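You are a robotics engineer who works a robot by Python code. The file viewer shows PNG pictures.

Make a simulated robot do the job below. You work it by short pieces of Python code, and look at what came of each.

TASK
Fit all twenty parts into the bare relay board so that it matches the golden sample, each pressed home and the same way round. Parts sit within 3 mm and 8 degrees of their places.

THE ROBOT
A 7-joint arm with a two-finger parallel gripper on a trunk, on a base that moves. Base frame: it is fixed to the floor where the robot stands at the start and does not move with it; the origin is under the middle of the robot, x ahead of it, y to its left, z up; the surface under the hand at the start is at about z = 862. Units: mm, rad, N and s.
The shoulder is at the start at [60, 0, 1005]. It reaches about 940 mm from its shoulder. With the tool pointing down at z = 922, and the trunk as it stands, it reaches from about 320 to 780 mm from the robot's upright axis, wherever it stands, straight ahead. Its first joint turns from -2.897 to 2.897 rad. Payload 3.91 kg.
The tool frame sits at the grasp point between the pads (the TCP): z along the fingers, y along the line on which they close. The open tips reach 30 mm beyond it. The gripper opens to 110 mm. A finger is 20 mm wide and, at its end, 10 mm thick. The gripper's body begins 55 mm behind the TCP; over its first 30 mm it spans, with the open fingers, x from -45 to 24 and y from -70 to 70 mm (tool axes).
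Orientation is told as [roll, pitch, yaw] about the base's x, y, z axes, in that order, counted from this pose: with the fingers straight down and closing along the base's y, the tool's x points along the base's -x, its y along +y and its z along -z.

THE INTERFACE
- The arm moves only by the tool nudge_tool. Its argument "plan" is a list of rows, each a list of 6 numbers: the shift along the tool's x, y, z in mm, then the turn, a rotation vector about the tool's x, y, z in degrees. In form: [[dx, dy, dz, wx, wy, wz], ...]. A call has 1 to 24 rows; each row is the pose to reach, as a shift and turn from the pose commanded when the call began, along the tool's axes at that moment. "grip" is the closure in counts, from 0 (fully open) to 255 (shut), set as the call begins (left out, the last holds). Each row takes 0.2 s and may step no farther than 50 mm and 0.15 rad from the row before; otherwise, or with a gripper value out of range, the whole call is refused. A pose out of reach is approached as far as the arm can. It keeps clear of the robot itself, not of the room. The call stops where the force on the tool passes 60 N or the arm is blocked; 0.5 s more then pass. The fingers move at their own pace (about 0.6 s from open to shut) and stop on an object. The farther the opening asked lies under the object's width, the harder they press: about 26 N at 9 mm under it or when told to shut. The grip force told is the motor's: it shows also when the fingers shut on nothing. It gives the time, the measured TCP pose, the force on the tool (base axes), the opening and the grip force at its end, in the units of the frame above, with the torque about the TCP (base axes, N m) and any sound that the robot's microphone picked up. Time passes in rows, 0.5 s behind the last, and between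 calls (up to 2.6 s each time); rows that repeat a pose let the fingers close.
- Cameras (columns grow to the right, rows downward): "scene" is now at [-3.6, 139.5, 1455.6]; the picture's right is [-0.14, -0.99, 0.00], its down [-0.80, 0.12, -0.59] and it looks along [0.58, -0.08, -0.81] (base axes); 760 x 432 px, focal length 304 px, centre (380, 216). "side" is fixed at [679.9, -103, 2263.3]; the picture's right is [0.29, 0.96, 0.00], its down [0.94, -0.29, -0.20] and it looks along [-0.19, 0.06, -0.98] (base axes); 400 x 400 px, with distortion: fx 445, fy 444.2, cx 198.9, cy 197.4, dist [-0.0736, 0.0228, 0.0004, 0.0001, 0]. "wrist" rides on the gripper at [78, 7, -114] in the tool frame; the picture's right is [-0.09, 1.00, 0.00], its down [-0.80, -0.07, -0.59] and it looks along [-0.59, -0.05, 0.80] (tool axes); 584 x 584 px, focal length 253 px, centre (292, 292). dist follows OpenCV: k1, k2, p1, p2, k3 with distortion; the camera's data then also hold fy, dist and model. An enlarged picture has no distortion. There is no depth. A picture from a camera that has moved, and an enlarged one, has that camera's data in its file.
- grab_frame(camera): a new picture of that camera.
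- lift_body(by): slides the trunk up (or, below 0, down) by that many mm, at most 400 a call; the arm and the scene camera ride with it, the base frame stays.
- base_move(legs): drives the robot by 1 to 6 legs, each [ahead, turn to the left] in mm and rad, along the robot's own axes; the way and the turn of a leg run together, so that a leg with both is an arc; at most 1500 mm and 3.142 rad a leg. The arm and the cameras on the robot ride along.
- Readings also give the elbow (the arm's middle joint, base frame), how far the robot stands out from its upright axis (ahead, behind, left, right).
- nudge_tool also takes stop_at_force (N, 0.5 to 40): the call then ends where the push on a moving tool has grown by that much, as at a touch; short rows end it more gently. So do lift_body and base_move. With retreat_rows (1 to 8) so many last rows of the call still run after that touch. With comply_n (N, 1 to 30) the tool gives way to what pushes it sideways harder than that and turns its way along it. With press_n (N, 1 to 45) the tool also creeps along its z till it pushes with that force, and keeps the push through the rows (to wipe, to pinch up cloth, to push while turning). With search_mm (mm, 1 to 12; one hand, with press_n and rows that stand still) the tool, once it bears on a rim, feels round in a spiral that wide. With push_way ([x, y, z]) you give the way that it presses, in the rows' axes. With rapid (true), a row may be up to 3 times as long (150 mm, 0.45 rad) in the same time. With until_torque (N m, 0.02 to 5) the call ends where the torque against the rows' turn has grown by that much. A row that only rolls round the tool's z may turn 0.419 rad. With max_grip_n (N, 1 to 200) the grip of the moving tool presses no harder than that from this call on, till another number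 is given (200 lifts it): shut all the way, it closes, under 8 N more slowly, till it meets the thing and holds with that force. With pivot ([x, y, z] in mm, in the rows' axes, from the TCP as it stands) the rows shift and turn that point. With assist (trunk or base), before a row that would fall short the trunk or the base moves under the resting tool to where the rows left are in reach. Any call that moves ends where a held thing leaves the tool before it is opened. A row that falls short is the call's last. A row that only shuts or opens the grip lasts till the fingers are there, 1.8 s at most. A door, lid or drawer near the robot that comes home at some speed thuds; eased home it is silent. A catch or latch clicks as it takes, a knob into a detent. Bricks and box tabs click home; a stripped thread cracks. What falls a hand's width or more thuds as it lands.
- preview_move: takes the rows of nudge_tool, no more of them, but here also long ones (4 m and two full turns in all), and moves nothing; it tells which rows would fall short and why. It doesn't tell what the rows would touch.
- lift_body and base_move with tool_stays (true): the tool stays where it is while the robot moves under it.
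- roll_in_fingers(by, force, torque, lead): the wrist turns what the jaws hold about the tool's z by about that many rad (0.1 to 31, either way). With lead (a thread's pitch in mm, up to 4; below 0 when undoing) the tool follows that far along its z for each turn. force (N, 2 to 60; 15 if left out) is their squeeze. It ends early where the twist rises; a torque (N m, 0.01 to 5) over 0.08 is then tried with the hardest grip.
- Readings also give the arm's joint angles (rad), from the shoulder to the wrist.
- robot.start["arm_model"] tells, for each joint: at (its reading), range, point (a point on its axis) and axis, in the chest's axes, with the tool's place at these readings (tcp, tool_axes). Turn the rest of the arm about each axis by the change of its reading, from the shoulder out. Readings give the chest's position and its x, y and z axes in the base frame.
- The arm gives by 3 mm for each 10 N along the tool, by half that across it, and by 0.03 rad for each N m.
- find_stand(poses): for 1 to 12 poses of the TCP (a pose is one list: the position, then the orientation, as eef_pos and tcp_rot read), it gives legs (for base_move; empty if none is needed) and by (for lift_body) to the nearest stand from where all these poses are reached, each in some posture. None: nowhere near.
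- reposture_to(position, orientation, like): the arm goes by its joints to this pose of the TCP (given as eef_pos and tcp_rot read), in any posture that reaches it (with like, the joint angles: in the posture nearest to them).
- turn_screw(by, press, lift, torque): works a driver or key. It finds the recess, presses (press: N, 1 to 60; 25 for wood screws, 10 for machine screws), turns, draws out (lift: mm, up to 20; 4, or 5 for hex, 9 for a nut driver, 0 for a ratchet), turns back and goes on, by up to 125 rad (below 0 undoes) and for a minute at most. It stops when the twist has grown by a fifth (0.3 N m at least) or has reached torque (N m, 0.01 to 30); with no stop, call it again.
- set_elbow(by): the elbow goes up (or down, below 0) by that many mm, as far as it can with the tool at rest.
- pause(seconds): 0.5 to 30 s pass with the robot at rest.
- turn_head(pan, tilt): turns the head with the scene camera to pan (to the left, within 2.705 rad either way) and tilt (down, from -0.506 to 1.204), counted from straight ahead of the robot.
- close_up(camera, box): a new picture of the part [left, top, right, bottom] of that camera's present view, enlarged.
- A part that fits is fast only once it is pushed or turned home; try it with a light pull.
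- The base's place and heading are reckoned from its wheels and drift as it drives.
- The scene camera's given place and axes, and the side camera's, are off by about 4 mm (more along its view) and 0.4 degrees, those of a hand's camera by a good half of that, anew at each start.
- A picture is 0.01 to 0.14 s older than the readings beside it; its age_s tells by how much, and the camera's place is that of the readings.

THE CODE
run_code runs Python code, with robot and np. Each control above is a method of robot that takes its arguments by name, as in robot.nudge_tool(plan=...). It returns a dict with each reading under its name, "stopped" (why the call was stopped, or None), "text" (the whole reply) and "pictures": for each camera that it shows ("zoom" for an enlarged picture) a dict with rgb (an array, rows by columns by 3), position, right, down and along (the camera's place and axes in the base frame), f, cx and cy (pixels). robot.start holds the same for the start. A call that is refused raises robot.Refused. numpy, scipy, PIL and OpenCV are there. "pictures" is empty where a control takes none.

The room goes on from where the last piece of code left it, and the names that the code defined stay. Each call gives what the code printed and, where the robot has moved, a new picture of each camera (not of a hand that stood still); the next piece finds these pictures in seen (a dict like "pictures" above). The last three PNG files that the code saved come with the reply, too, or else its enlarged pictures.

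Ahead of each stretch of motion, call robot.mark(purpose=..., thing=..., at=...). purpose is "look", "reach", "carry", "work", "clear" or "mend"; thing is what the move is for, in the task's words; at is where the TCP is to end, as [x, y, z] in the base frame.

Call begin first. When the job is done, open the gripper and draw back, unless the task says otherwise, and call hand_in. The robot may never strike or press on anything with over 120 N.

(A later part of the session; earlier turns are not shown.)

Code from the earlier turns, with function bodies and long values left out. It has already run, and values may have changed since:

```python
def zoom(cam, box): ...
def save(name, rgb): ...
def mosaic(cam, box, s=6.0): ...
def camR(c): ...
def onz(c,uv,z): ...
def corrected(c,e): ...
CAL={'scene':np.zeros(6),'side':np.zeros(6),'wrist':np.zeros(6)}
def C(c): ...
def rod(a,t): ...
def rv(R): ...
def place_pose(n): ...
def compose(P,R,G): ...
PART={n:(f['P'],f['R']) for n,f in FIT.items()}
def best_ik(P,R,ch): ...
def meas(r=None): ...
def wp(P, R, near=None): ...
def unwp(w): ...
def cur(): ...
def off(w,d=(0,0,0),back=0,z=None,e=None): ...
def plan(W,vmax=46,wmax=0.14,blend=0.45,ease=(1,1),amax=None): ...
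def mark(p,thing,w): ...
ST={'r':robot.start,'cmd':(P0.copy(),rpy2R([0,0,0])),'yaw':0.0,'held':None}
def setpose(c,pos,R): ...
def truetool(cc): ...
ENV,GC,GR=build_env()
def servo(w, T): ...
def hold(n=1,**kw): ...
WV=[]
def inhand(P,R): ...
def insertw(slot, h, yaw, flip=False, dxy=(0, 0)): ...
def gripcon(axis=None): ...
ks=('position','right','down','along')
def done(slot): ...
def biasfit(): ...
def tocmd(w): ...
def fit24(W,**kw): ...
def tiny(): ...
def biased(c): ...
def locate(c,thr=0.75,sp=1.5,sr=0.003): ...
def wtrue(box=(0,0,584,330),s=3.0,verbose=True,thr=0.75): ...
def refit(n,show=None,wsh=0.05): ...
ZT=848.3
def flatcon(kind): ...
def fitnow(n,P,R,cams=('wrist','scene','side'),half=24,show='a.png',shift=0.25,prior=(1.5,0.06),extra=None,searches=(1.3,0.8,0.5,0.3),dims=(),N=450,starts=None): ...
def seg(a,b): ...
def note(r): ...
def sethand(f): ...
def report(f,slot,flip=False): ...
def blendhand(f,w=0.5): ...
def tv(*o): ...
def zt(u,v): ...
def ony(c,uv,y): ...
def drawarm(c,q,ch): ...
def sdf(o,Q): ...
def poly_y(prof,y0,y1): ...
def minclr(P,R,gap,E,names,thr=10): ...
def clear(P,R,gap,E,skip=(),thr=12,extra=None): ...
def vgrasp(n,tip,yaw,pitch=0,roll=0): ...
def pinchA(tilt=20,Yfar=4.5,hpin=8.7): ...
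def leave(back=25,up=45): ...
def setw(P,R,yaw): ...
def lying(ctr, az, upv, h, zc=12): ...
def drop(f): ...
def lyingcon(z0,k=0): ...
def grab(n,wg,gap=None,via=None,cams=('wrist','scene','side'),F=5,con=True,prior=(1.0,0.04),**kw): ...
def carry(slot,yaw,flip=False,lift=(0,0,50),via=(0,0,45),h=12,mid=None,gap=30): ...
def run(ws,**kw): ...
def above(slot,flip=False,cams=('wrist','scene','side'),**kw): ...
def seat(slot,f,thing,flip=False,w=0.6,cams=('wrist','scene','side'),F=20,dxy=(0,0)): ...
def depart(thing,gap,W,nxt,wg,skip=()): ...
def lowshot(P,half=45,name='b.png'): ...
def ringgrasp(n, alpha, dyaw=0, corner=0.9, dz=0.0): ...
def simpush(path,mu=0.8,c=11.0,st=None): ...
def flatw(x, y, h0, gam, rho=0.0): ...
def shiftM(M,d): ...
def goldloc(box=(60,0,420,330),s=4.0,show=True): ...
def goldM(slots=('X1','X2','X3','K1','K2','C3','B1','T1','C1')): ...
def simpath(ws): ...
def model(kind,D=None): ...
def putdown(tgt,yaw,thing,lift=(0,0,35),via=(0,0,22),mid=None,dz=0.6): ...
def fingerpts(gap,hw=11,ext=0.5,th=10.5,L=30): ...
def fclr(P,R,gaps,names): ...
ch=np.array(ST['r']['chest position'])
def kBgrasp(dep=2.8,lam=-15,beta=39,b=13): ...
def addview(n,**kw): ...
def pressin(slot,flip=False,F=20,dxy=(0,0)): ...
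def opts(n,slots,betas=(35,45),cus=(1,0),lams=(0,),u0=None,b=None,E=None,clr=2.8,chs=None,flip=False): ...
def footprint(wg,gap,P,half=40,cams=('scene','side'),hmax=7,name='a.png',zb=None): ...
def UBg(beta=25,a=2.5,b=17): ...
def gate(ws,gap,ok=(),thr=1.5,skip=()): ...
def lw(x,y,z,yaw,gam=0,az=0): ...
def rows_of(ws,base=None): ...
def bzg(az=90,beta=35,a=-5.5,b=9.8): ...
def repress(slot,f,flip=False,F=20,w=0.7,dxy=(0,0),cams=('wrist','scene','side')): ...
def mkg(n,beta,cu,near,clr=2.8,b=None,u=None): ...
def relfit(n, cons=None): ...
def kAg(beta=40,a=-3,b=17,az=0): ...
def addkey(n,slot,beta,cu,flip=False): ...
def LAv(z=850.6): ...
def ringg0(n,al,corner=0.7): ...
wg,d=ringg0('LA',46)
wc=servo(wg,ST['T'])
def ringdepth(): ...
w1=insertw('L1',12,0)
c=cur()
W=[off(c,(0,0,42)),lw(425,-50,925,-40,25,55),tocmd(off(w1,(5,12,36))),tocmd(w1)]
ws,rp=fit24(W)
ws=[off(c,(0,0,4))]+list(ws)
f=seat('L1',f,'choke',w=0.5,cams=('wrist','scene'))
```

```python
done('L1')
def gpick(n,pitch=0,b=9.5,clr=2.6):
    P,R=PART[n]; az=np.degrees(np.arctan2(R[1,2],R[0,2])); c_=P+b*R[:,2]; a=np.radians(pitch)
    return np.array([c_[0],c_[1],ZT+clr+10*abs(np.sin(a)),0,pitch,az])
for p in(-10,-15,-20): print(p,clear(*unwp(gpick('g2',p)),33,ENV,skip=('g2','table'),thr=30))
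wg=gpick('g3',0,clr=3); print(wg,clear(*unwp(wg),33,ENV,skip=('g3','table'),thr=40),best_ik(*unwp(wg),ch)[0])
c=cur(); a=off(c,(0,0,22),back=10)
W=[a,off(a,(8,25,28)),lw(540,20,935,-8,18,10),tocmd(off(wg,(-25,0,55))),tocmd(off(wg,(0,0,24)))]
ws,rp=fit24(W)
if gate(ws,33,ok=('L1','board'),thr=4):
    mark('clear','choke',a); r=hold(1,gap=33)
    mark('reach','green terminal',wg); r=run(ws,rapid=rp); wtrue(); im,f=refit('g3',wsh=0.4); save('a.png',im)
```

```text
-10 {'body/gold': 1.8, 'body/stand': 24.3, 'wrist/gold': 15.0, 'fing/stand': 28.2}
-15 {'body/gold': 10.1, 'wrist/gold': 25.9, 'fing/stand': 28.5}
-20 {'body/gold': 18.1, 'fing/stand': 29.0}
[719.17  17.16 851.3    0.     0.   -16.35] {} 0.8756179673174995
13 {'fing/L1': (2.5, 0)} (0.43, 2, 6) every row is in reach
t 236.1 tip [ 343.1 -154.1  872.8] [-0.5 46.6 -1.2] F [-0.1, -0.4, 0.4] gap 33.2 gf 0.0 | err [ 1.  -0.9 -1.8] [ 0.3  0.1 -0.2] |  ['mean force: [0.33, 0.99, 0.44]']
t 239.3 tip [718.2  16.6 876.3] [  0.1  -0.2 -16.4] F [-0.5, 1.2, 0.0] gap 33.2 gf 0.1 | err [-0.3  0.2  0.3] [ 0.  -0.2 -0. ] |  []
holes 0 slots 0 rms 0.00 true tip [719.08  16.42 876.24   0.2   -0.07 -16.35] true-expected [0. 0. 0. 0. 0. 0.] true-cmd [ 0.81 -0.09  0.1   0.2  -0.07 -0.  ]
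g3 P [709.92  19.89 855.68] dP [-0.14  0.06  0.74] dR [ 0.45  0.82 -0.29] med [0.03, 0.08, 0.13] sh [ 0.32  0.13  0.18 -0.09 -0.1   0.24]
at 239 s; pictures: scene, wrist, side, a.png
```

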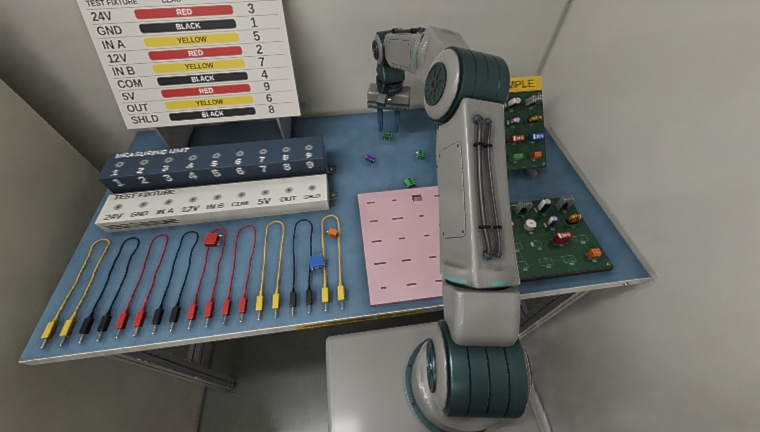

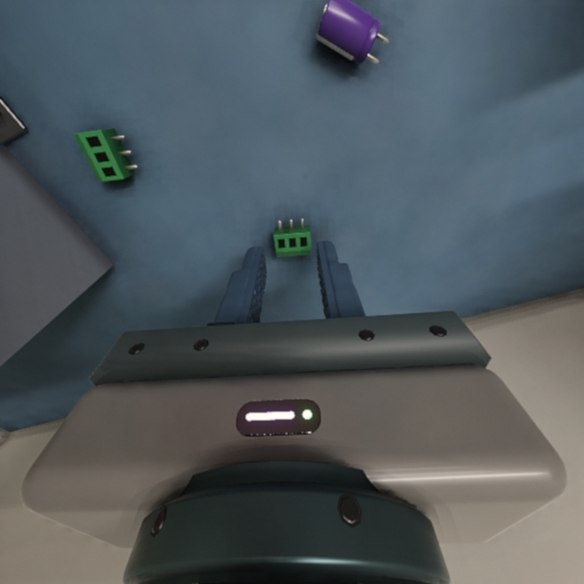

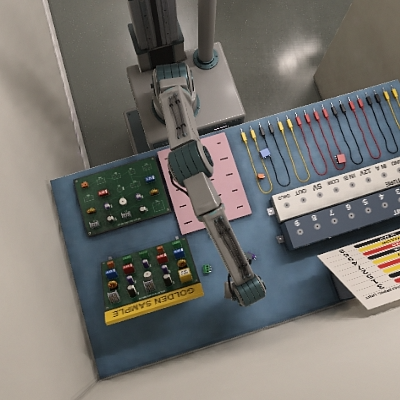

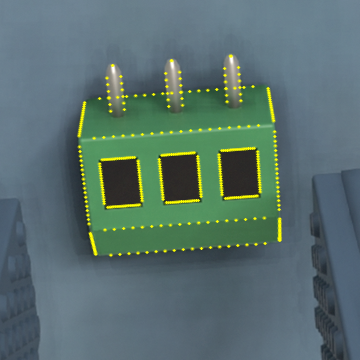

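```python
wc_=ST['wc']; za=setpose(dict(zoom('wrist',[450,240,584,374])),wc_['position'],camR(wc_)); zb=setpose(dict(zoom('wrist',[0,220,240,460])),wc_['position'],camR(wc_)); WALLV=(za,zb)
save('b.png',np.hstack([np.clip(255*(z['rgb']/255.)**0.7,0,255) for z in(za,zb)]))
P0g=PART['g3'][0].copy(); f=relfit('g3',lambda P,R,D:[R[2,2]/0.003,R[2,1]/0.003]); print(f['P']); PART['g3']=(f['P'],f['R'])
wg=gpick('g3',0,clr=3.5); wg[2]+=f['P'][2]-855.15
f=grab('g3',wg,F=4,cams=('wrist','scene'))
```

```text
g3 rel dP [0.01 0.34 0.55] [0.37 0.51 0.02] [0.04] [0.1  0.05 0.22 0.14 0.14 0.15]
[709.93  20.24 856.23]
t 241.2 tip [718.9  15.9 852.3] [  0.1  -0.2 -16.4] F [0.2, 0.3, -0.1] gap 33.2 gf 0.1 | err [ 0.5 -1.8 -0.5] [ 0.2 -0.3  0.2] |  []
t 241.7 tip [718.4  16.6 852.3] [  0.1  -0.2 -16.4] F [-1.4, 0.8, -0.2] gap 23.7 gf 26.1 | err [-0.2 -0.4 -0.3] [ 0.2 -0.3  0.2] |  ['mean force: [0.18, 0.19, -0.19]']
holes 0 slots 0 rms 0.00 true tip [720.04  17.21 851.22   0.12  -0.06 -16.46] true-expected [0. 0. 0. 0. 0. 0.] true-cmd [ 1.61  0.32 -1.37  0.32 -0.13  0.16]
g3 P [709.42  20.05 856.12] dP [-0.5  -0.19 -0.11] dR [ 0.01 -0.5   0.18] med [0.03, 0.11] [290, 292] sd [0.11 0.06 0.21 0.19 0.19 0.23] sh [ 0.02 -0.23] {}
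in hand [10.98 -0.28 25.09] [ 0.01 -0.5   0.18]
at 242 s; pictures: scene, wrist, side, b.png, a.png
```

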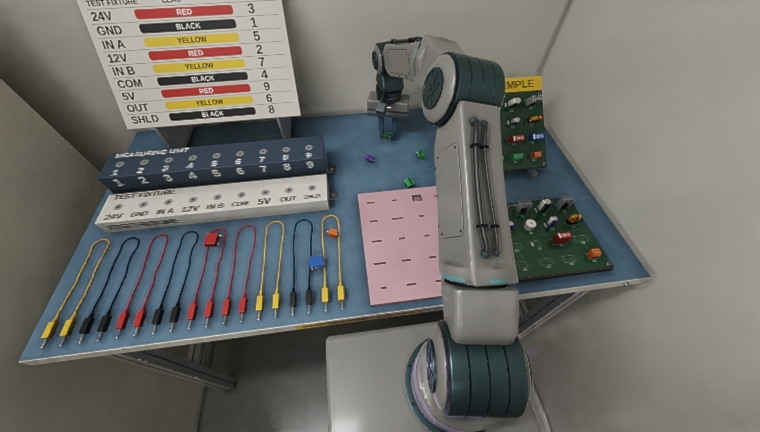

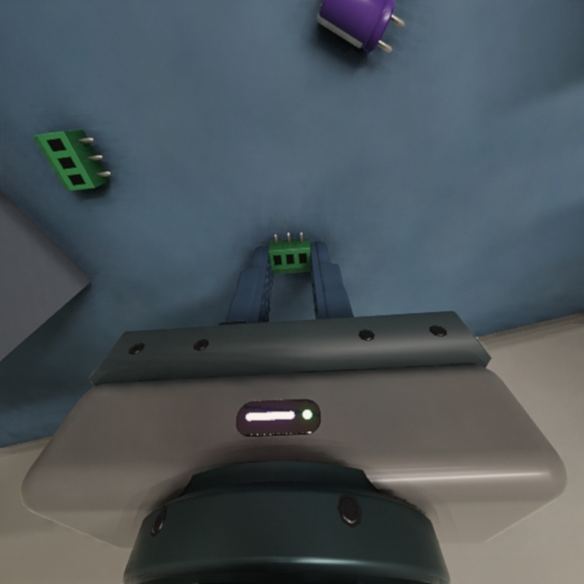

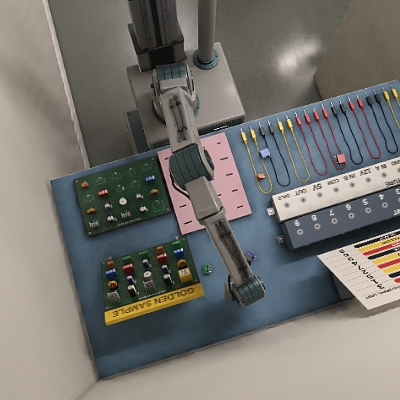

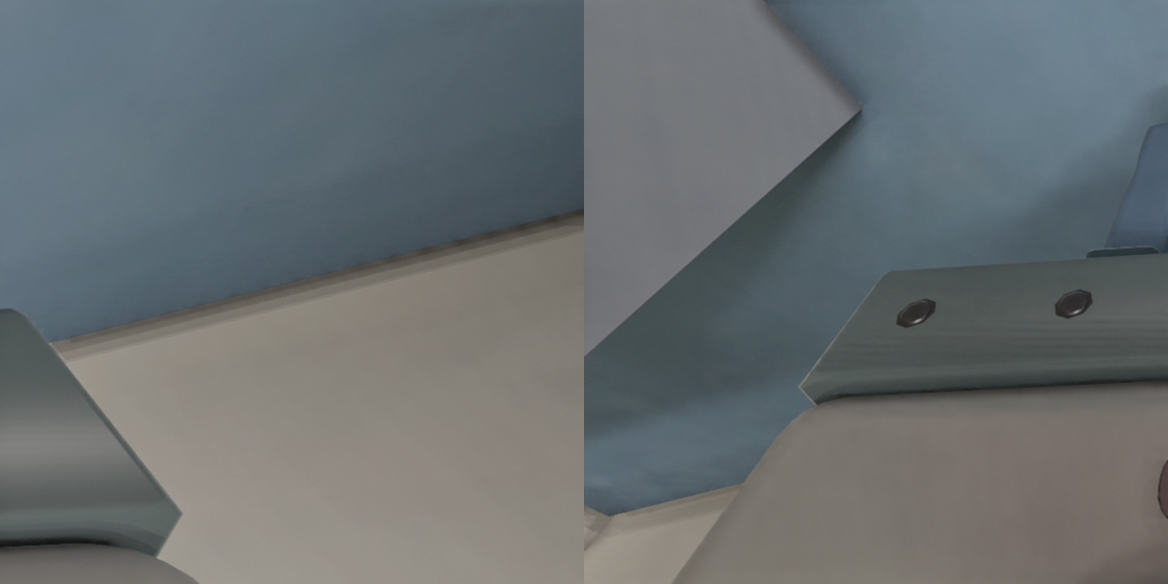

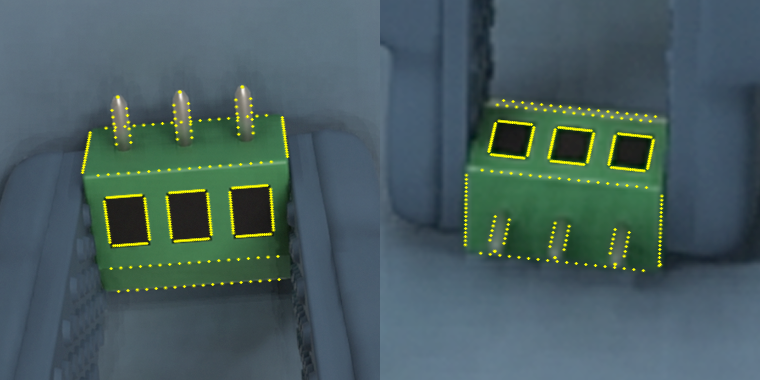

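```python
for z_,uvs in((za,[(60,340),(584,210),(70,360),(584,230)]),(zb,[(28,515),(158,484),(278,110)])): print([onz(z_,uv,ZT).round(1) for uv in uvs])
tgt=lying((382,70),-80,(-1,0,0),860.2+6.85,9.4)
f=putdown(tgt,-80,'green terminal',lift=(0,0,42),via=(10,0,20),dz=0.6); tiny()
```

```text
[array([851.1, 136. , 848.3]), array([851.5, 230.3, 848.3]), array([858.1, 138. , 848.3]), array([857.2, 231.7, 848.3])]
[array([ 851.4, -471.3,  848.3]), array([ 852.7, -367.7,  848.3]), array([ 689.1, -123.3,  848.3])]
12 {'held/foam': (1.6, 11), 'fing/foam': (2.9, 11)} (0.18, 11, 4)
t 244.5 tip [381.4  68.5 864.7] [  0.2   0.8 -79.9] F [0.0, 0.3, -0.1] gap 23.7 gf 26.1 | err [0.8 1.  1. ] [ 0.2 -0.1  0.1] |  []
holes 0 slots 8 rms 0.25 true tip [383.88  69.75 864.02   0.2    0.78 -79.9 ] true-expected [-0.41  0.   -0.96 -0.07 -0.01 -0.13] true-cmd [ 3.01  1.96 -0.06  0.21  0.18  0.12]
g3 P [381.71  80.28 868.72] dP [ 0.03 -0.16 -0.36] dR [ 0.3  -0.25  0.11] med [0.04, 0.11, None] [290, 96, 0] sd [0.04 0.1  0.2  0.18 0.2  0.3 ] sh [0.13 0.24 0.   0.  ] {}
rests at [381.71  80.28 868.72] [-1.    0.01 -0.01]
at 245 s; pictures: scene, wrist, side
```

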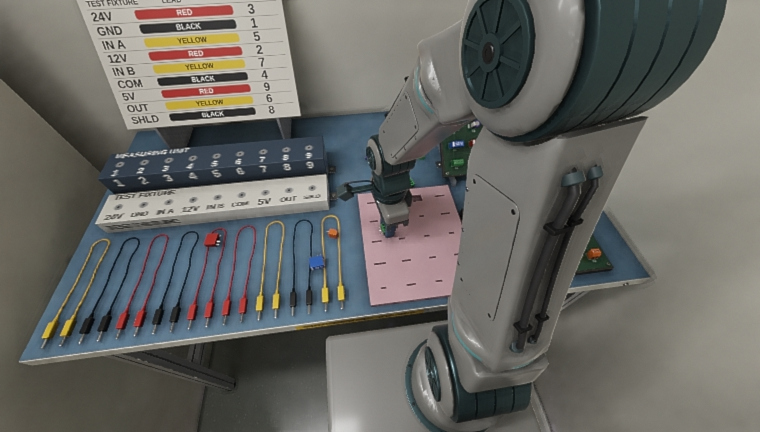

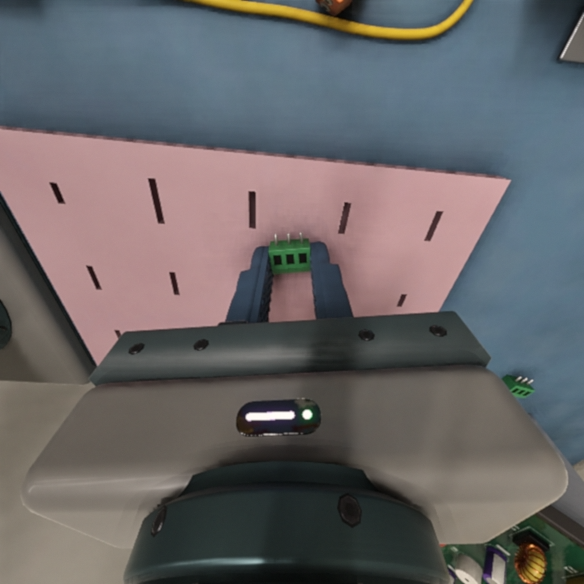

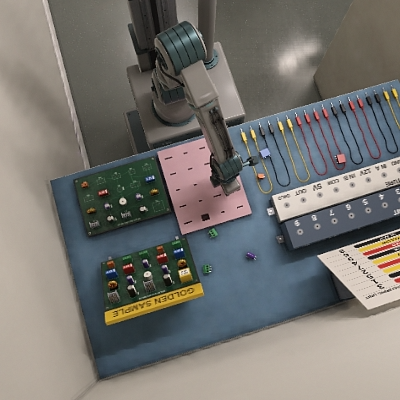

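```python
f['P']=f['P']-[0,0,f['P'][2]-867.05]; drop(f); mark('carry','green terminal',cur()); r=run([off(cur(),(0,0,-1.4))])
wg=gpick('g2',-17,clr=3.2); c=cur(); a=off(c,(0,0,30))
W=[a,tocmd(off(wg,(-25,22,58))),tocmd(off(wg,(0,0,4),back=20))]
ws,rp=fit24(W)
if gate(ws,32,ok=('g3',),thr=4):
    mark('clear','green terminal',a); r=hold(1,gap=32)
    mark('reach','green terminal',wg); r=run(ws,rapid=rp); wtrue(); im,f=refit('g2',wsh=0.4); save('a.png',im)
```

```text
t 245.2 tip [381.6  69.2 863.6] [  0.2   0.8 -79.9] F [0.2, 0.8, 0.2] gap 23.7 gf 25.8 | err [0.7 1.3 0.9] [ 0.2 -0.2  0.1] |  []
10 {'fing/g3': (0.6, 0)} (0.19, 0, 4) every row is in reach
t 245.8 tip [381.7  68.7 863.4] [  0.2   0.8 -79.9] F [-0.2, -0.2, -0.1] gap 31.6 gf 0.1 | err [0.8 0.8 0.7] [ 0.2 -0.2  0.1] |  ['mean force: [-0.03, 0.16, -0.17]']
t 248.3 tip [624.  -64.2 879.1] [   0.1  -16.7 -104.9] F [0.1, 0.6, -0.5] gap 31.6 gf 0.1 | err [-1.5 -1.6  0.2] [ 0.2 -0.1  0. ] |  []
holes 0 slots 4 rms 0.12 true tip [ 627.13  -62.63  877.66    0.09  -16.81 -104.87] true-expected [ 0.38  0.39 -1.    0.01  0.04 -0.04] true-cmd [ 2.26  0.66 -1.33  0.09  0.19  0.01]
g2 P [629.76 -56.73 855.18] dP [ 0.08  0.03 -0.1 ] dR [-0.27 -0.03  0.03] med [0.08, 0.09, 0.11, 0.1, 0.09] sh [ 0.22  0.1   0.11  0.1   0.14 -0.04  0.05  0.02  0.24  0.02]
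at 248 s; pictures: scene, wrist, side, a.png
```

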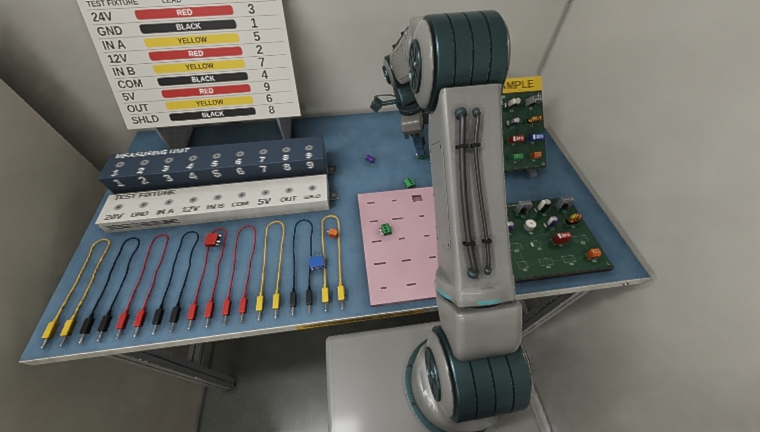

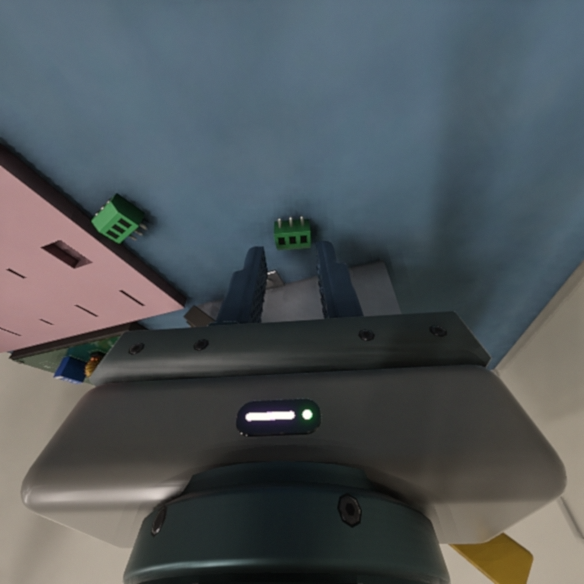

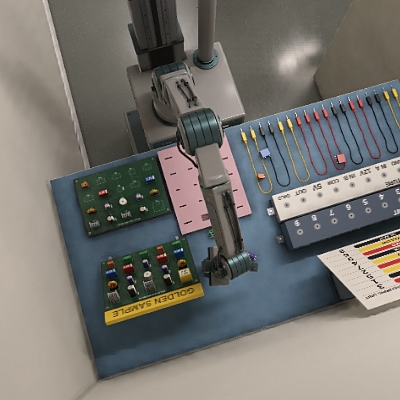

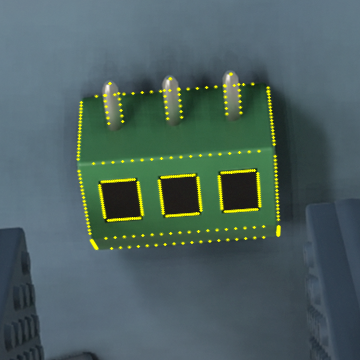

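```python
save('b.png',addview('g1',wsh=0.2))
wg=gpick('g2',-17,clr=3.4); wc=servo(wg,ST['T']); f=grab('g2',wg,via=off(wc,(0,0,1),back=12),F=4,cams=('wrist','scene'))
if f:
    tgt=lying((442,70),-80,(-1,0,0),860.2+6.85,9.4); w=setw(*tgt,-80); print(w,best_ik(*unwp(w),ch)[0])
    f=putdown(tgt,-80,'green terminal',lift=(0,9,36),via=(10,-6,18),dz=0.2)
```

```text
g1 P [528.18 -20.12 855.12] dP [0.04 0.09 0.15] dR [0.22 0.06 0.11] med [0.09, 0.06, 0.07, 0.07, 0.11] sh [ 0.02  0.16  0.02  0.11  0.17  0.11  0.16  0.15  0.29 -0.09]
t 250.1 tip [627.6 -65.9 854.4] [   0.1  -16.7 -104.9] F [-0.3, 0.3, 0.0] gap 31.6 gf 0.2 | err [ 2.4  0.5 -1.5] [ 0.4 -0.3  0. ] |  []
t 250.7 tip [627.7 -65.9 854.2] [   0.1  -16.7 -104.9] F [0.0, 0.3, 0.1] gap 23.7 gf 26.0 | err [ 1.5  0.3 -1.1] [ 0.4 -0.3  0. ] |  ['mean force: [-0.07, 0.07, -0.22]']
holes 0 slots 1 rms 0.01 true tip [ 629.7   -65.41  853.41    0.15  -16.72 -104.79] true-expected [ 0.19 -0.04 -0.22  0.01  0.01  0.  ] true-cmd [ 3.67  0.96 -1.94  0.24  0.47  0.05]
g2 P [631.39 -57.54 855.36] dP [ 1.62 -0.8   0.17] dR [-1.63  0.46  0.13] med [0.04, 0.12] [266, 80] sd [0.07 0.17 0.17 0.22 0.22 0.28] sh [ 0.26 -0.02] {}
in hand [ 7.14 -0.37 25.82] [-1.63  0.46  0.13]
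[442.11  71.44 864.95  -0.19 -15.6  -79.99] 0.3852024076727161
9 {'held/foam': (1.8, 8), 'fing/foam': (3.2, 8)} (0.37, 8, 4)
t 252.9 tip [439.8  69.1 867.8] [ -0.2 -15.6 -79.7] F [0.5, 0.3, -0.9] gap 23.7 gf 26.3 | err [ 0.7 -0.6  1. ] [-0.1  0.   0.3] |  []
holes 0 slots 9 rms 0.17 true tip [442.16  70.39 868.01  -0.16 -15.59 -79.82] true-expected [-0.16  0.12  0.3  -0.01  0.05  0.03] true-cmd [2.76 0.87 0.83 0.03 0.   0.18]
g2 P [440.44  78.13 870.1 ] dP [ 0.05 -0.08 -0.01] dR [ 0.31 -0.57  0.18] med [0.06, 0.1, 0.14] [266, 14, 164] sd [0.06 0.15 0.15 0.27 0.21 0.35] sh [-0.01  0.18 -0.04  0.18] {}
rests at [440.44  78.13 870.1 ] [-1.    0.01 -0.  ]
at 253 s; pictures: scene, wrist, side, b.png, a.png
```

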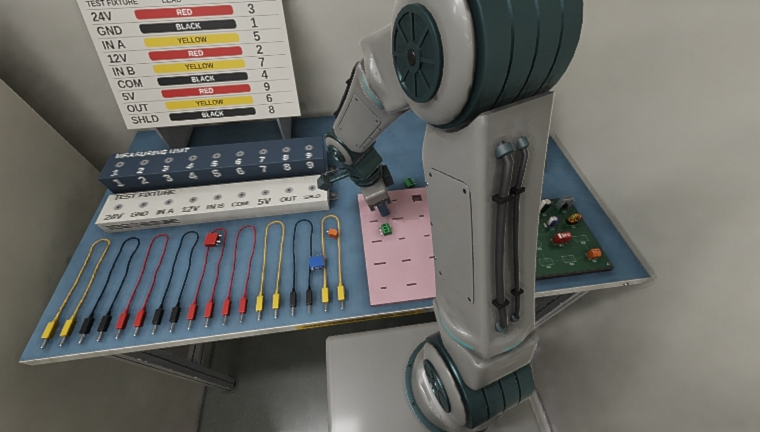

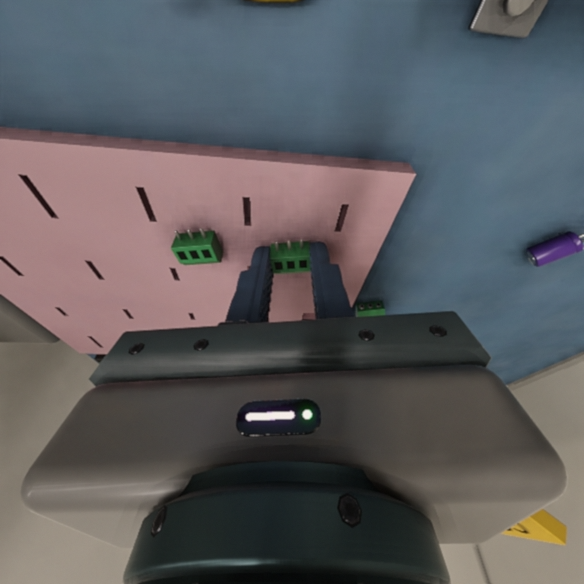

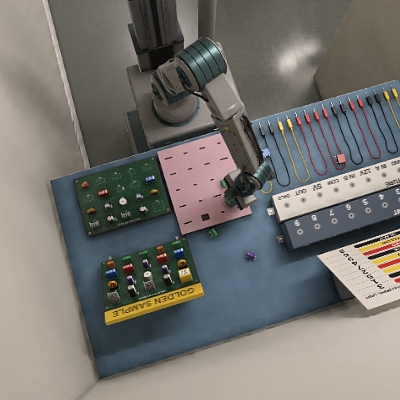

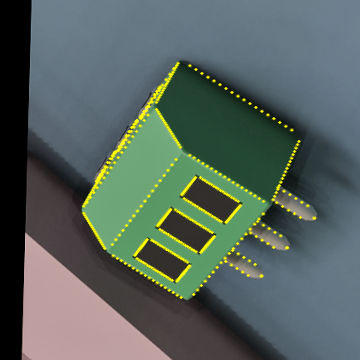

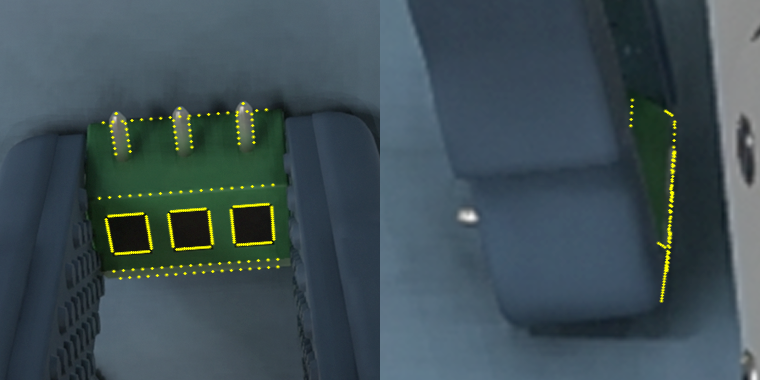

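```python
dz=f['P'][2]-867.05; f['P']=f['P']-[0,0,dz]; drop(f); c=cur(); r=run([off(c,(0,0,-dz*0.6)),off(c,(0,0,-dz+0.3))])
a=off(cur(),(0,0,40),back=22); mark('clear','green terminal',a); r=hold(1,gap=32); r=run(plan([off(cur(),(0,0,8),back=12),a],vmax=25))
print(CAL); m=mosaic('scene',[330,170,640,320],3.0); m['name']='scene'; cc,nh,ns,rms=locate(C(m)); print(nh,ns,rms,cc['position']-C(m)['position'],np.degrees(rv(camR(cc)@camR(C(m)).T))); tiny()
```

```text
t 253.4 tip [439.2  67.2 866.9] [ -0.2 -15.5 -80. ] F [-0.2, -0.8, 3.5] gap 23.7 gf 26.1 | err [-0.2 -2.4  2.5] [ 0.1 -0.   0. ] |  []
t 254.2 tip [439.6  69.6 865.8] [ -0.2 -15.5 -80. ] F [0.1, -0.4, 0.1] gap 31.7 gf 0.0 | err [0.2 0.  1.4] [ 0.1 -0.   0. ] |  ['mean force: [-0.06, -0.2, 1.06]']
t 255.9 tip [437.   76.4 926. ] [ -0.2 -15.4 -80. ] F [-0.6, -0.4, -0.8] gap 31.7 gf 0.0 | err [-1.4  1.   0.4] [0.2 0.  0. ] |  []
{'scene': array([ 2.25, -3.05,  8.69,  0.  , -0.01, -0.01]), 'side': array([ 0.32,  5.05, -1.8 ,  0.01, -0.  ,  0.  ]), 'wrist': array([ 1.,  1., -2.,  0., -0., -0.])}
6 12 0.8297594998656128 [ 0.73 -0.41  0.74] [0.04 0.08 0.01]
at 256 s; pictures: scene, wrist, side
```

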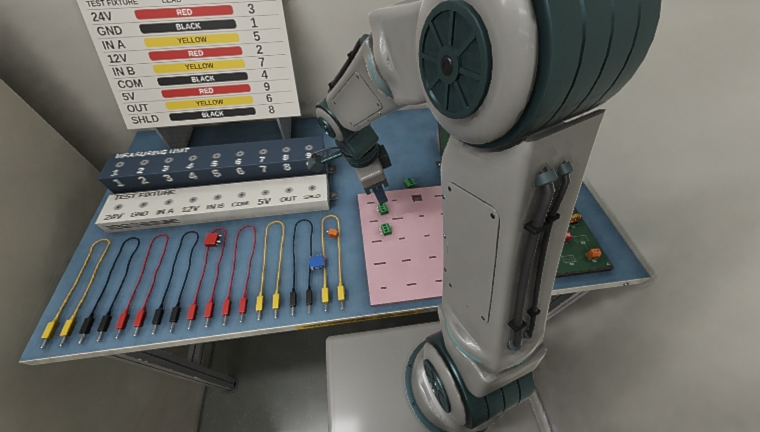

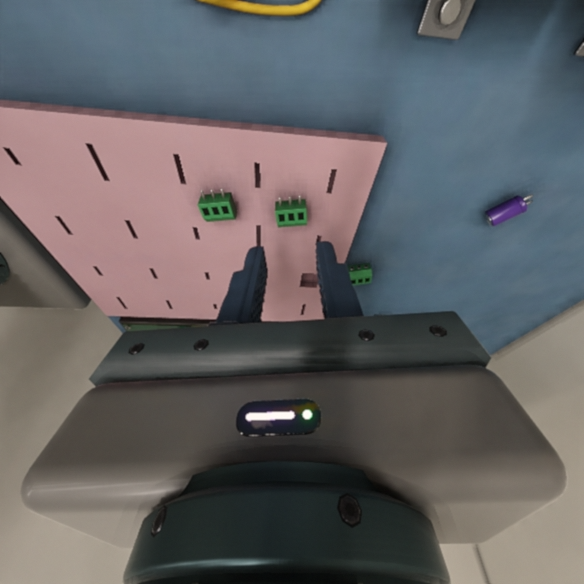

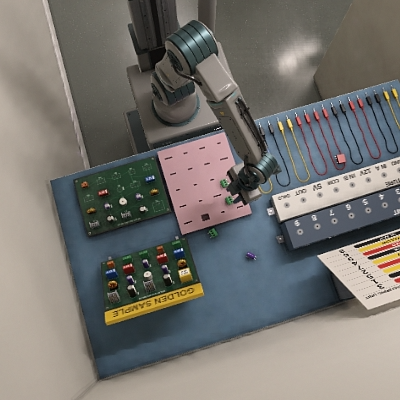

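```python
ODO=np.zeros(4)
def odoR(): return rod((0,0,1),ODO[3])
def odo(c):
    if c['name']=='side': return c
    return setpose(c,odoR()@np.array(c['position'],float)+ODO[:3],odoR()@camR(c))
def C(c): return corrected(odo(c),CAL[c['name']])
_meas0=meas
def meas(r=None):
    P,R=_meas0(r); return odoR()@P+ODO[:3],odoR()@R
def wtrue(box=(0,0,584,330),s=3.0,verbose=True,thr=0.75):
    m=mosaic('wrist',list(box),s); m['name']='wrist'; c=biased(C(m)); cc,nh,ns,rms=locate(c,thr); mo=odo(m)
    T=truetool(cc); Tg=truetool(c)
    if nh+ns>=7 and not(WV and np.allclose(WV[-1]['nom']['position'],mo['position'])): WV.append(dict(nom={k:mo[k] for k in ks},true={k:cc[k] for k in ks},n=nh+ns,cmd=ST['cmd'],q=ST['r']['joint angles']))
    if verbose: print('holes',nh,'slots',ns,'rms %.2f'%rms,'true tip',wp(*T,near=ST['yaw']),'true-expected',(wp(*T,near=ST['yaw'])-wp(*Tg,near=ST['yaw'])),'true-cmd',wp(*T,near=ST['yaw'])-cur())
    ST['T']=T; ST['wc']=cc; return cc
BIAS=biasfit()[0]; print(BIAS,len(WV)); wtrue(); PRE=dict(d=cur()-wp(*meas(ST['r']),near=ST['yaw']),T=ST['T'],r=ST['r'])
robot.mark(purpose='reach',thing='blue relay',at=[float(x) for x in meas(ST['r'])[0]+[-195,0,0]])
r=robot.base_move(legs=[[-195,0]]); print(r['text']); tiny()
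```

```text
[ 2.64  0.15 -2.22  1.97  0.05 -1.53] 58
holes 0 slots 15 rms 0.26 true tip [439.95  77.77 924.93  -0.07 -15.51 -79.91] true-expected [-0.78  0.65  0.58  0.02  0.04 -0.02] true-cmd [ 2.09  2.02 -0.84  0.12  0.08  0.08]
clock: 257.7
eef_pos: [241.9, 85.0, 955.4]
tcp_rot: [-0.004, -0.272, -1.391]
force: [0.0, -0.9, -0.1]
wrist_torque: [0.03, -0.02, -0.02]
finger_gap: 31.7
grasp_force: 0.1
joint angles: [-0.262, 0.208, 0.11, 2.135, -0.374, 0.892, 2.014]
elbow: [-23.2, 33.6, 1368.0]
trunk travel left (down, up): [-450.0, 160.0]
robot x, y, heading: [-194.8, 0.2, 0.001]
stands out: [493.0, 250.0, 258.0, 258.0]
chest position: [-193.8, 1.0, 1004.5]
chest axes: [[1.0, 0.0026, 0.0003], [-0.0026, 1.0, -0.0001], [-0.0003, 0.0001, 1.0]]
head pan, tilt: [-0.145, 0.946]
at 258 s; pictures: scene, wrist, side
```

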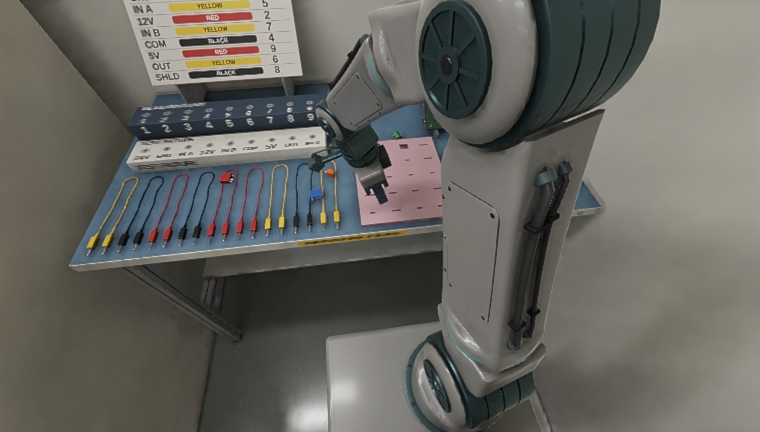

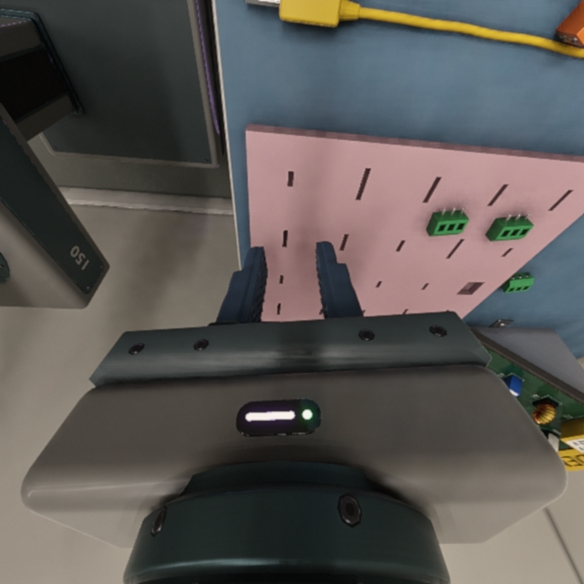

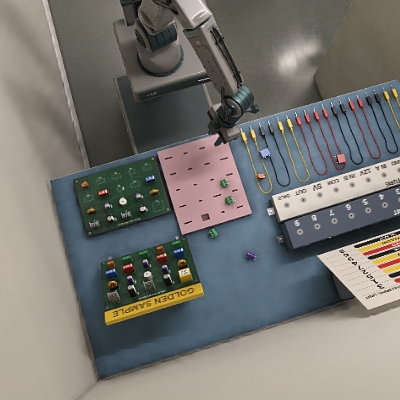

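```python
def resync(r):
    ST['r']=r; P,R=meas(r); ST['cmd']=(P,R); ST['yaw']=wp(P,R,ST['yaw'])[5]
def posefit(name,box,s,sp=8,sr=0.01):
    m=mosaic(name,list(box),s); m['name']=name; c=C(m); c=biased(c) if name=='wrist' else c
    cc,nh,ns,rms=locate(c,0.75,sp,sr); cc,nh,ns,rms=locate(cc,0.75,sp,sr); dR=camR(cc)@camR(c).T
    print(name,nh,ns,round(rms,2),'dpos',cc['position']-c['position'],'drot',np.degrees(rv(dR))); return c,cc,m
resync(r); rb=r
c,cc,m=posefit('wrist',(200,0,584,330),3.0); print('tip shift',wp(*truetool(cc))-wp(*truetool(c)))
c2,cc2,m2=posefit('scene',(330,110,480,240),4.0); tiny()
print('tool motion true',wp(*truetool(cc))-wp(*PRE['T']),'reported',wp(*_meas0(rb))-wp(*_meas0(PRE['r'])),PRE['r']['robot x, y, heading'],rb['robot x, y, heading'])
```

```text
wrist 0 13 0.18 dpos [ 1.63 -1.9   0.73] drot [-0.05  0.08 -0.03]
tip shift [ 1.4  -2.01  0.81 -0.09 -0.03 -0.01]
scene 0 11 0.5 dpos [ 1.26 -1.17  0.58] drot [ 0.    0.04 -0.01]
tool motion true [-192.87    0.5    -0.17    0.     -0.03    0.11] reported [-193.77    0.62    0.52   -0.06   -0.17    0.29] [0.0, -1.5, 0.0] [-194.8, 0.2, 0.001]
at 258 s; pictures: none, as the robot has not moved
```

```python
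ODO[:]=[0.9,-1.3,0,0]; resync(rb); ch=np.array(rb['chest position']); c2,cc2,m2=posefit('scene',(330,110,480,240),4.0,1.5,0.003)
for beta in(36,40):
    G,wg,w=mkg('bB',beta,0,5,clr=3.4); Pi,Ri=compose(*place_pose('K4'),G); print(beta,wg,fclr(*unwp(wg),(w,w+6),('table',)),clear(*unwp(wg),w+7,ENV,skip=('bB',),thr=12),best_ik(*unwp(wg),ch)[0],clear(Pi,Ri,w+5,ENV,thr=12),best_ik(Pi,Ri,ch)[0])
G,wg,w=mkg('bB',38,0,5,clr=3.4)
W=[lw(290,160,925,-40,30,135),tocmd(off(wg,(-3,-8,48))),tocmd(off(wg,(0,0,22)))]
ws,rp=fit24(W)
if gate(ws,36,thr=4):
    mark('reach','blue relay',wg); r=run(ws,rapid=rp,gap=36); wtrue(); im,f=refit('bB',wsh=0.4); save('a.png',im)
```

```text
scene 0 11 0.51 dpos [0.37 0.13 0.57] drot [ 0.    0.04 -0.  ]
36 [323.45 231.57 863.15   0.11 -50.47   7.44] {'table': np.float64(5.3105139061013915)} {'fing/table': 5.4} 0.19721307315505365 {'fing/board': 5.2, 'fing/K3': 10.7, 'fing/L2': 11.1} 0.31588668370291395
40 [323.43 231.56 862.72   0.1  -46.47   7.45] {'table': np.float64(5.364548894253403)} {'fing/table': 5.4} 0.22828704501182973 {'fing/board': 4.6, 'fing/K3': 10.7, 'fing/L2': 9.6} 0.23231435544469292
15 {} (0.21, 13, 4) every row is in reach
t 261.1 tip [325.3 233.1 887. ] [  0.3 -48.4   7.3] F [-0.4, -0.4, 0.7] gap 35.6 gf 0.0 | err [ 2.1  1.4 -0.6] [0.1 0.1 0.1] |  []
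holes 0 slots 1 rms 0.02 true tip [324.77 232.87 885.06   0.31 -48.52   7.38] true-expected [ 0.39  0.9  -0.6   0.04  0.01  0.  ] true-cmd [ 0.68  0.63 -2.31  0.2  -0.05 -0.06]
bB P [335.09 233.05 857.18] dP [ 0.08 -0.04  0.01] dR [ 1.35 -0.07 -0.21] med [0.05, 0.18, 0.15, 0.12, 0.17, 0.09] sh [ 0.33  0.36  0.06 -0.05 -0.   -0.16 -0.28 -0.16 -0.1  -0.12  0.06 -0.32]
at 261 s; pictures: scene, wrist, side, a.png
```

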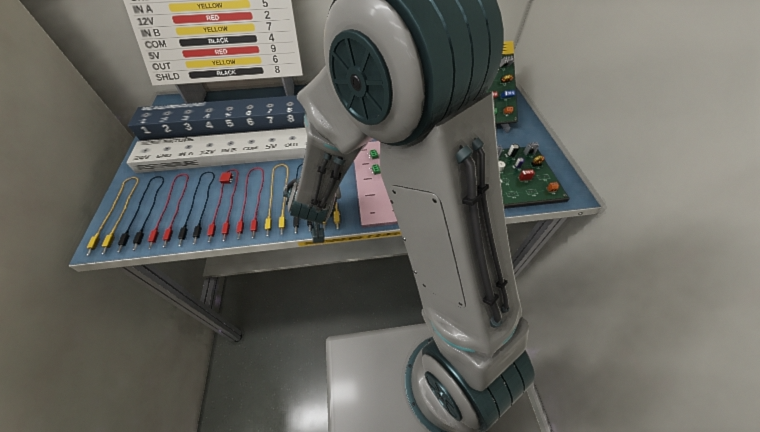

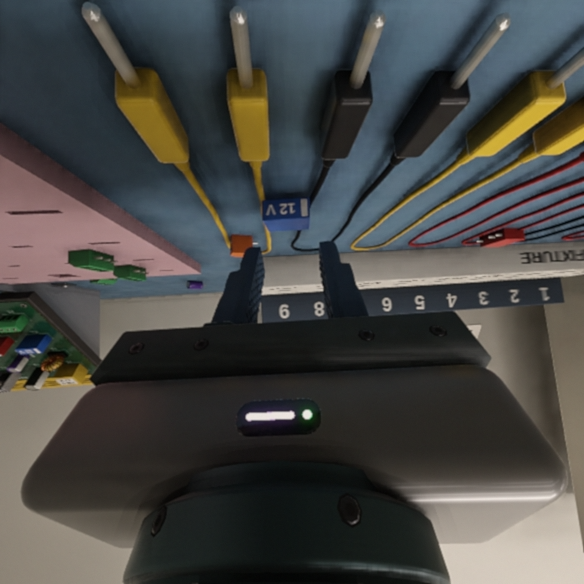

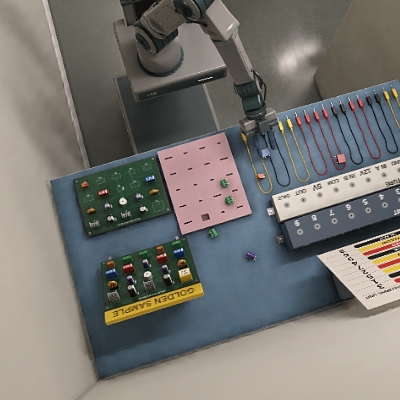

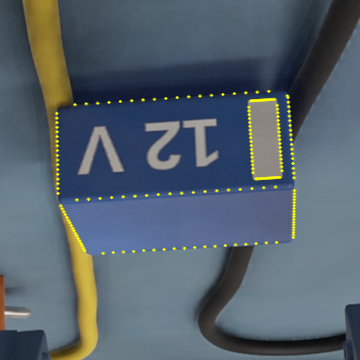

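```python
f=relfit('bB'); PART['bB']=(f['P'],f['R']); G,wg,w=mkg('bB',38,0,5,clr=3.4); print(wg)
f=grab('bB',wg,F=4,cams=('wrist','side'))
if f:
    w1=insertw('K4',12,0); print(w1,clear(*unwp(insertw('K4',0,0)),34,ENV,thr=12))
    W=[off(cur(),(0,0,55)),tocmd(off(w1,(-5,15,48))),tocmd(w1)]
    ws,rp=fit24(W); print(gate(ws,28,ok=('table',)))
```

```text
bB rel dP [0.41 0.31 0.47] [ 0.37 -0.77  0.03] [0.05] [0.23 0.04 0.09 0.19 0.16 0.2 ]
[323.85 231.7  863.19   2.57 -49.5    5.41]
t 263.0 tip [323.8 232.  865. ] [  2.2 -49.2   5.8] F [1.2, 0.2, 0.1] gap 35.6 gf 0.0 | err [ 0.8  0.8 -0.4] [-0.1  0.3  0.2] |  []
t 263.6 tip [323.8 232.1 864.7] [  1.9 -49.7   5.8] F [0.1, 0.4, -0.5] gap 28.0 gf 25.9 | err [ 0.3  0.8 -0.7] [-0.2 -0.2  0.1] |  ['mean force: [-0.09, 0.09, -0.02]']
holes 0 slots 0 rms 0.00 true tip [324.11 232.64 862.66   2.07 -49.68   6.  ] true-expected [0. 0. 0. 0. 0. 0.] true-cmd [ 0.63  1.24 -2.68 -0.29 -0.23  0.53]
bB P [334.87 233.95 857.61] dP [-0.63  0.59 -0.04] dR [ 0.16 -0.29  0.3 ] med [0.07, 0.14] [117, 114] sd [0.2  0.07 0.06 0.25 0.15 0.17] sh [-0.24  0.05] {}
in hand [-3.16 -0.23 41.53] [ 0.16 -0.29  0.3 ]
[ 306.63 -361.71  887.52   -0.13   38.14    0.37] {'fing/board': 3.9, 'fing/K3': 10.3, 'fing/L2': 9.7}
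17 {'held/board': (4.8, 16)} (0.17, 14, 6) every row is in reach
True
at 264 s; pictures: scene, wrist, side, a.png
```

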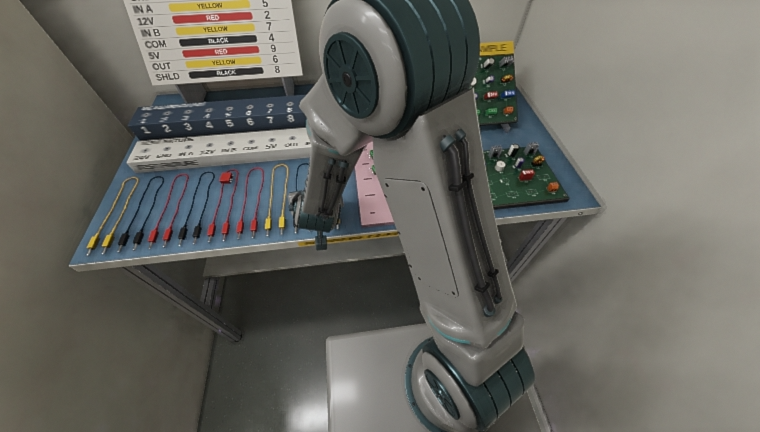

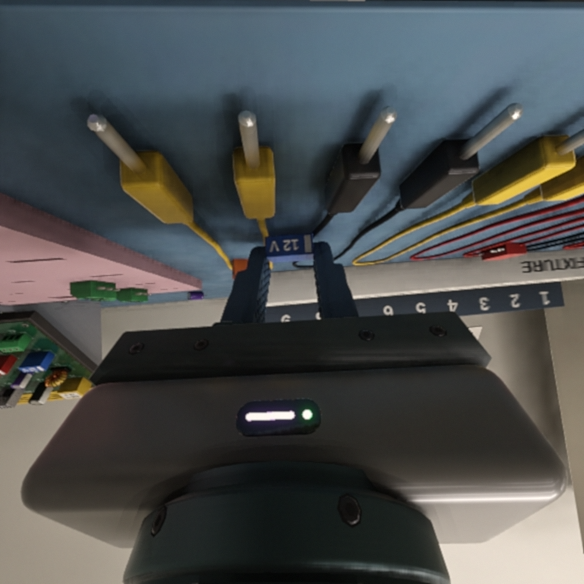

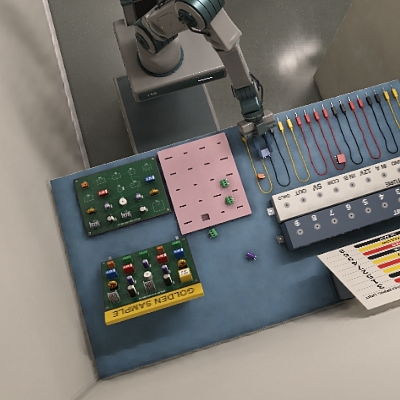

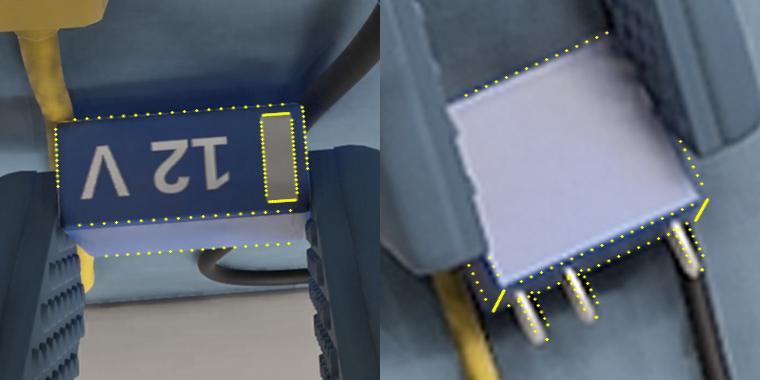

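```python
mark('carry','blue relay',insertw('K4',0,0)); r=run(ws,rapid=rp); print(r['joint angles']); f=above('K4')
```

```text
t 268.2 tip [ 302.7 -361.2  887. ] [ 0.1 38.1  0.5] F [0.0, 0.5, -0.7] gap 28.0 gf 26.1 | err [-1.9  0.6 -0.3] [ 0.2 -0.  -0. ] |  []
[0.611, 1.028, 0.122, 0.932, -0.424, 1.777, -0.48]
holes 9 slots 0 rms 0.37 true tip [ 304.22 -361.14  886.92    0.17   38.05    0.37] true-expected [ 0.05  0.03  0.45 -0.1   0.   -0.14] true-cmd [ 0.39  0.52 -0.28  0.31 -0.09 -0.  ]
bB P [ 299.63 -361.35  876.5 ] dP [0.03 0.02 0.61] dR [0.1  0.64 0.53] med [0.07, 0.14, 0.27] [119, 34, 39] sd [0.05 0.09 0.22 0.35 0.16 0.19] sh [-0.    0.2   0.01  0.14] {}
K4 offset [-2.37  0.65 12.  ] tilt/yaw [0.34 0.55 0.34] pin tips [-2.44  0.69  5.  ]
at 268 s; pictures: scene, wrist, side, a.png
```

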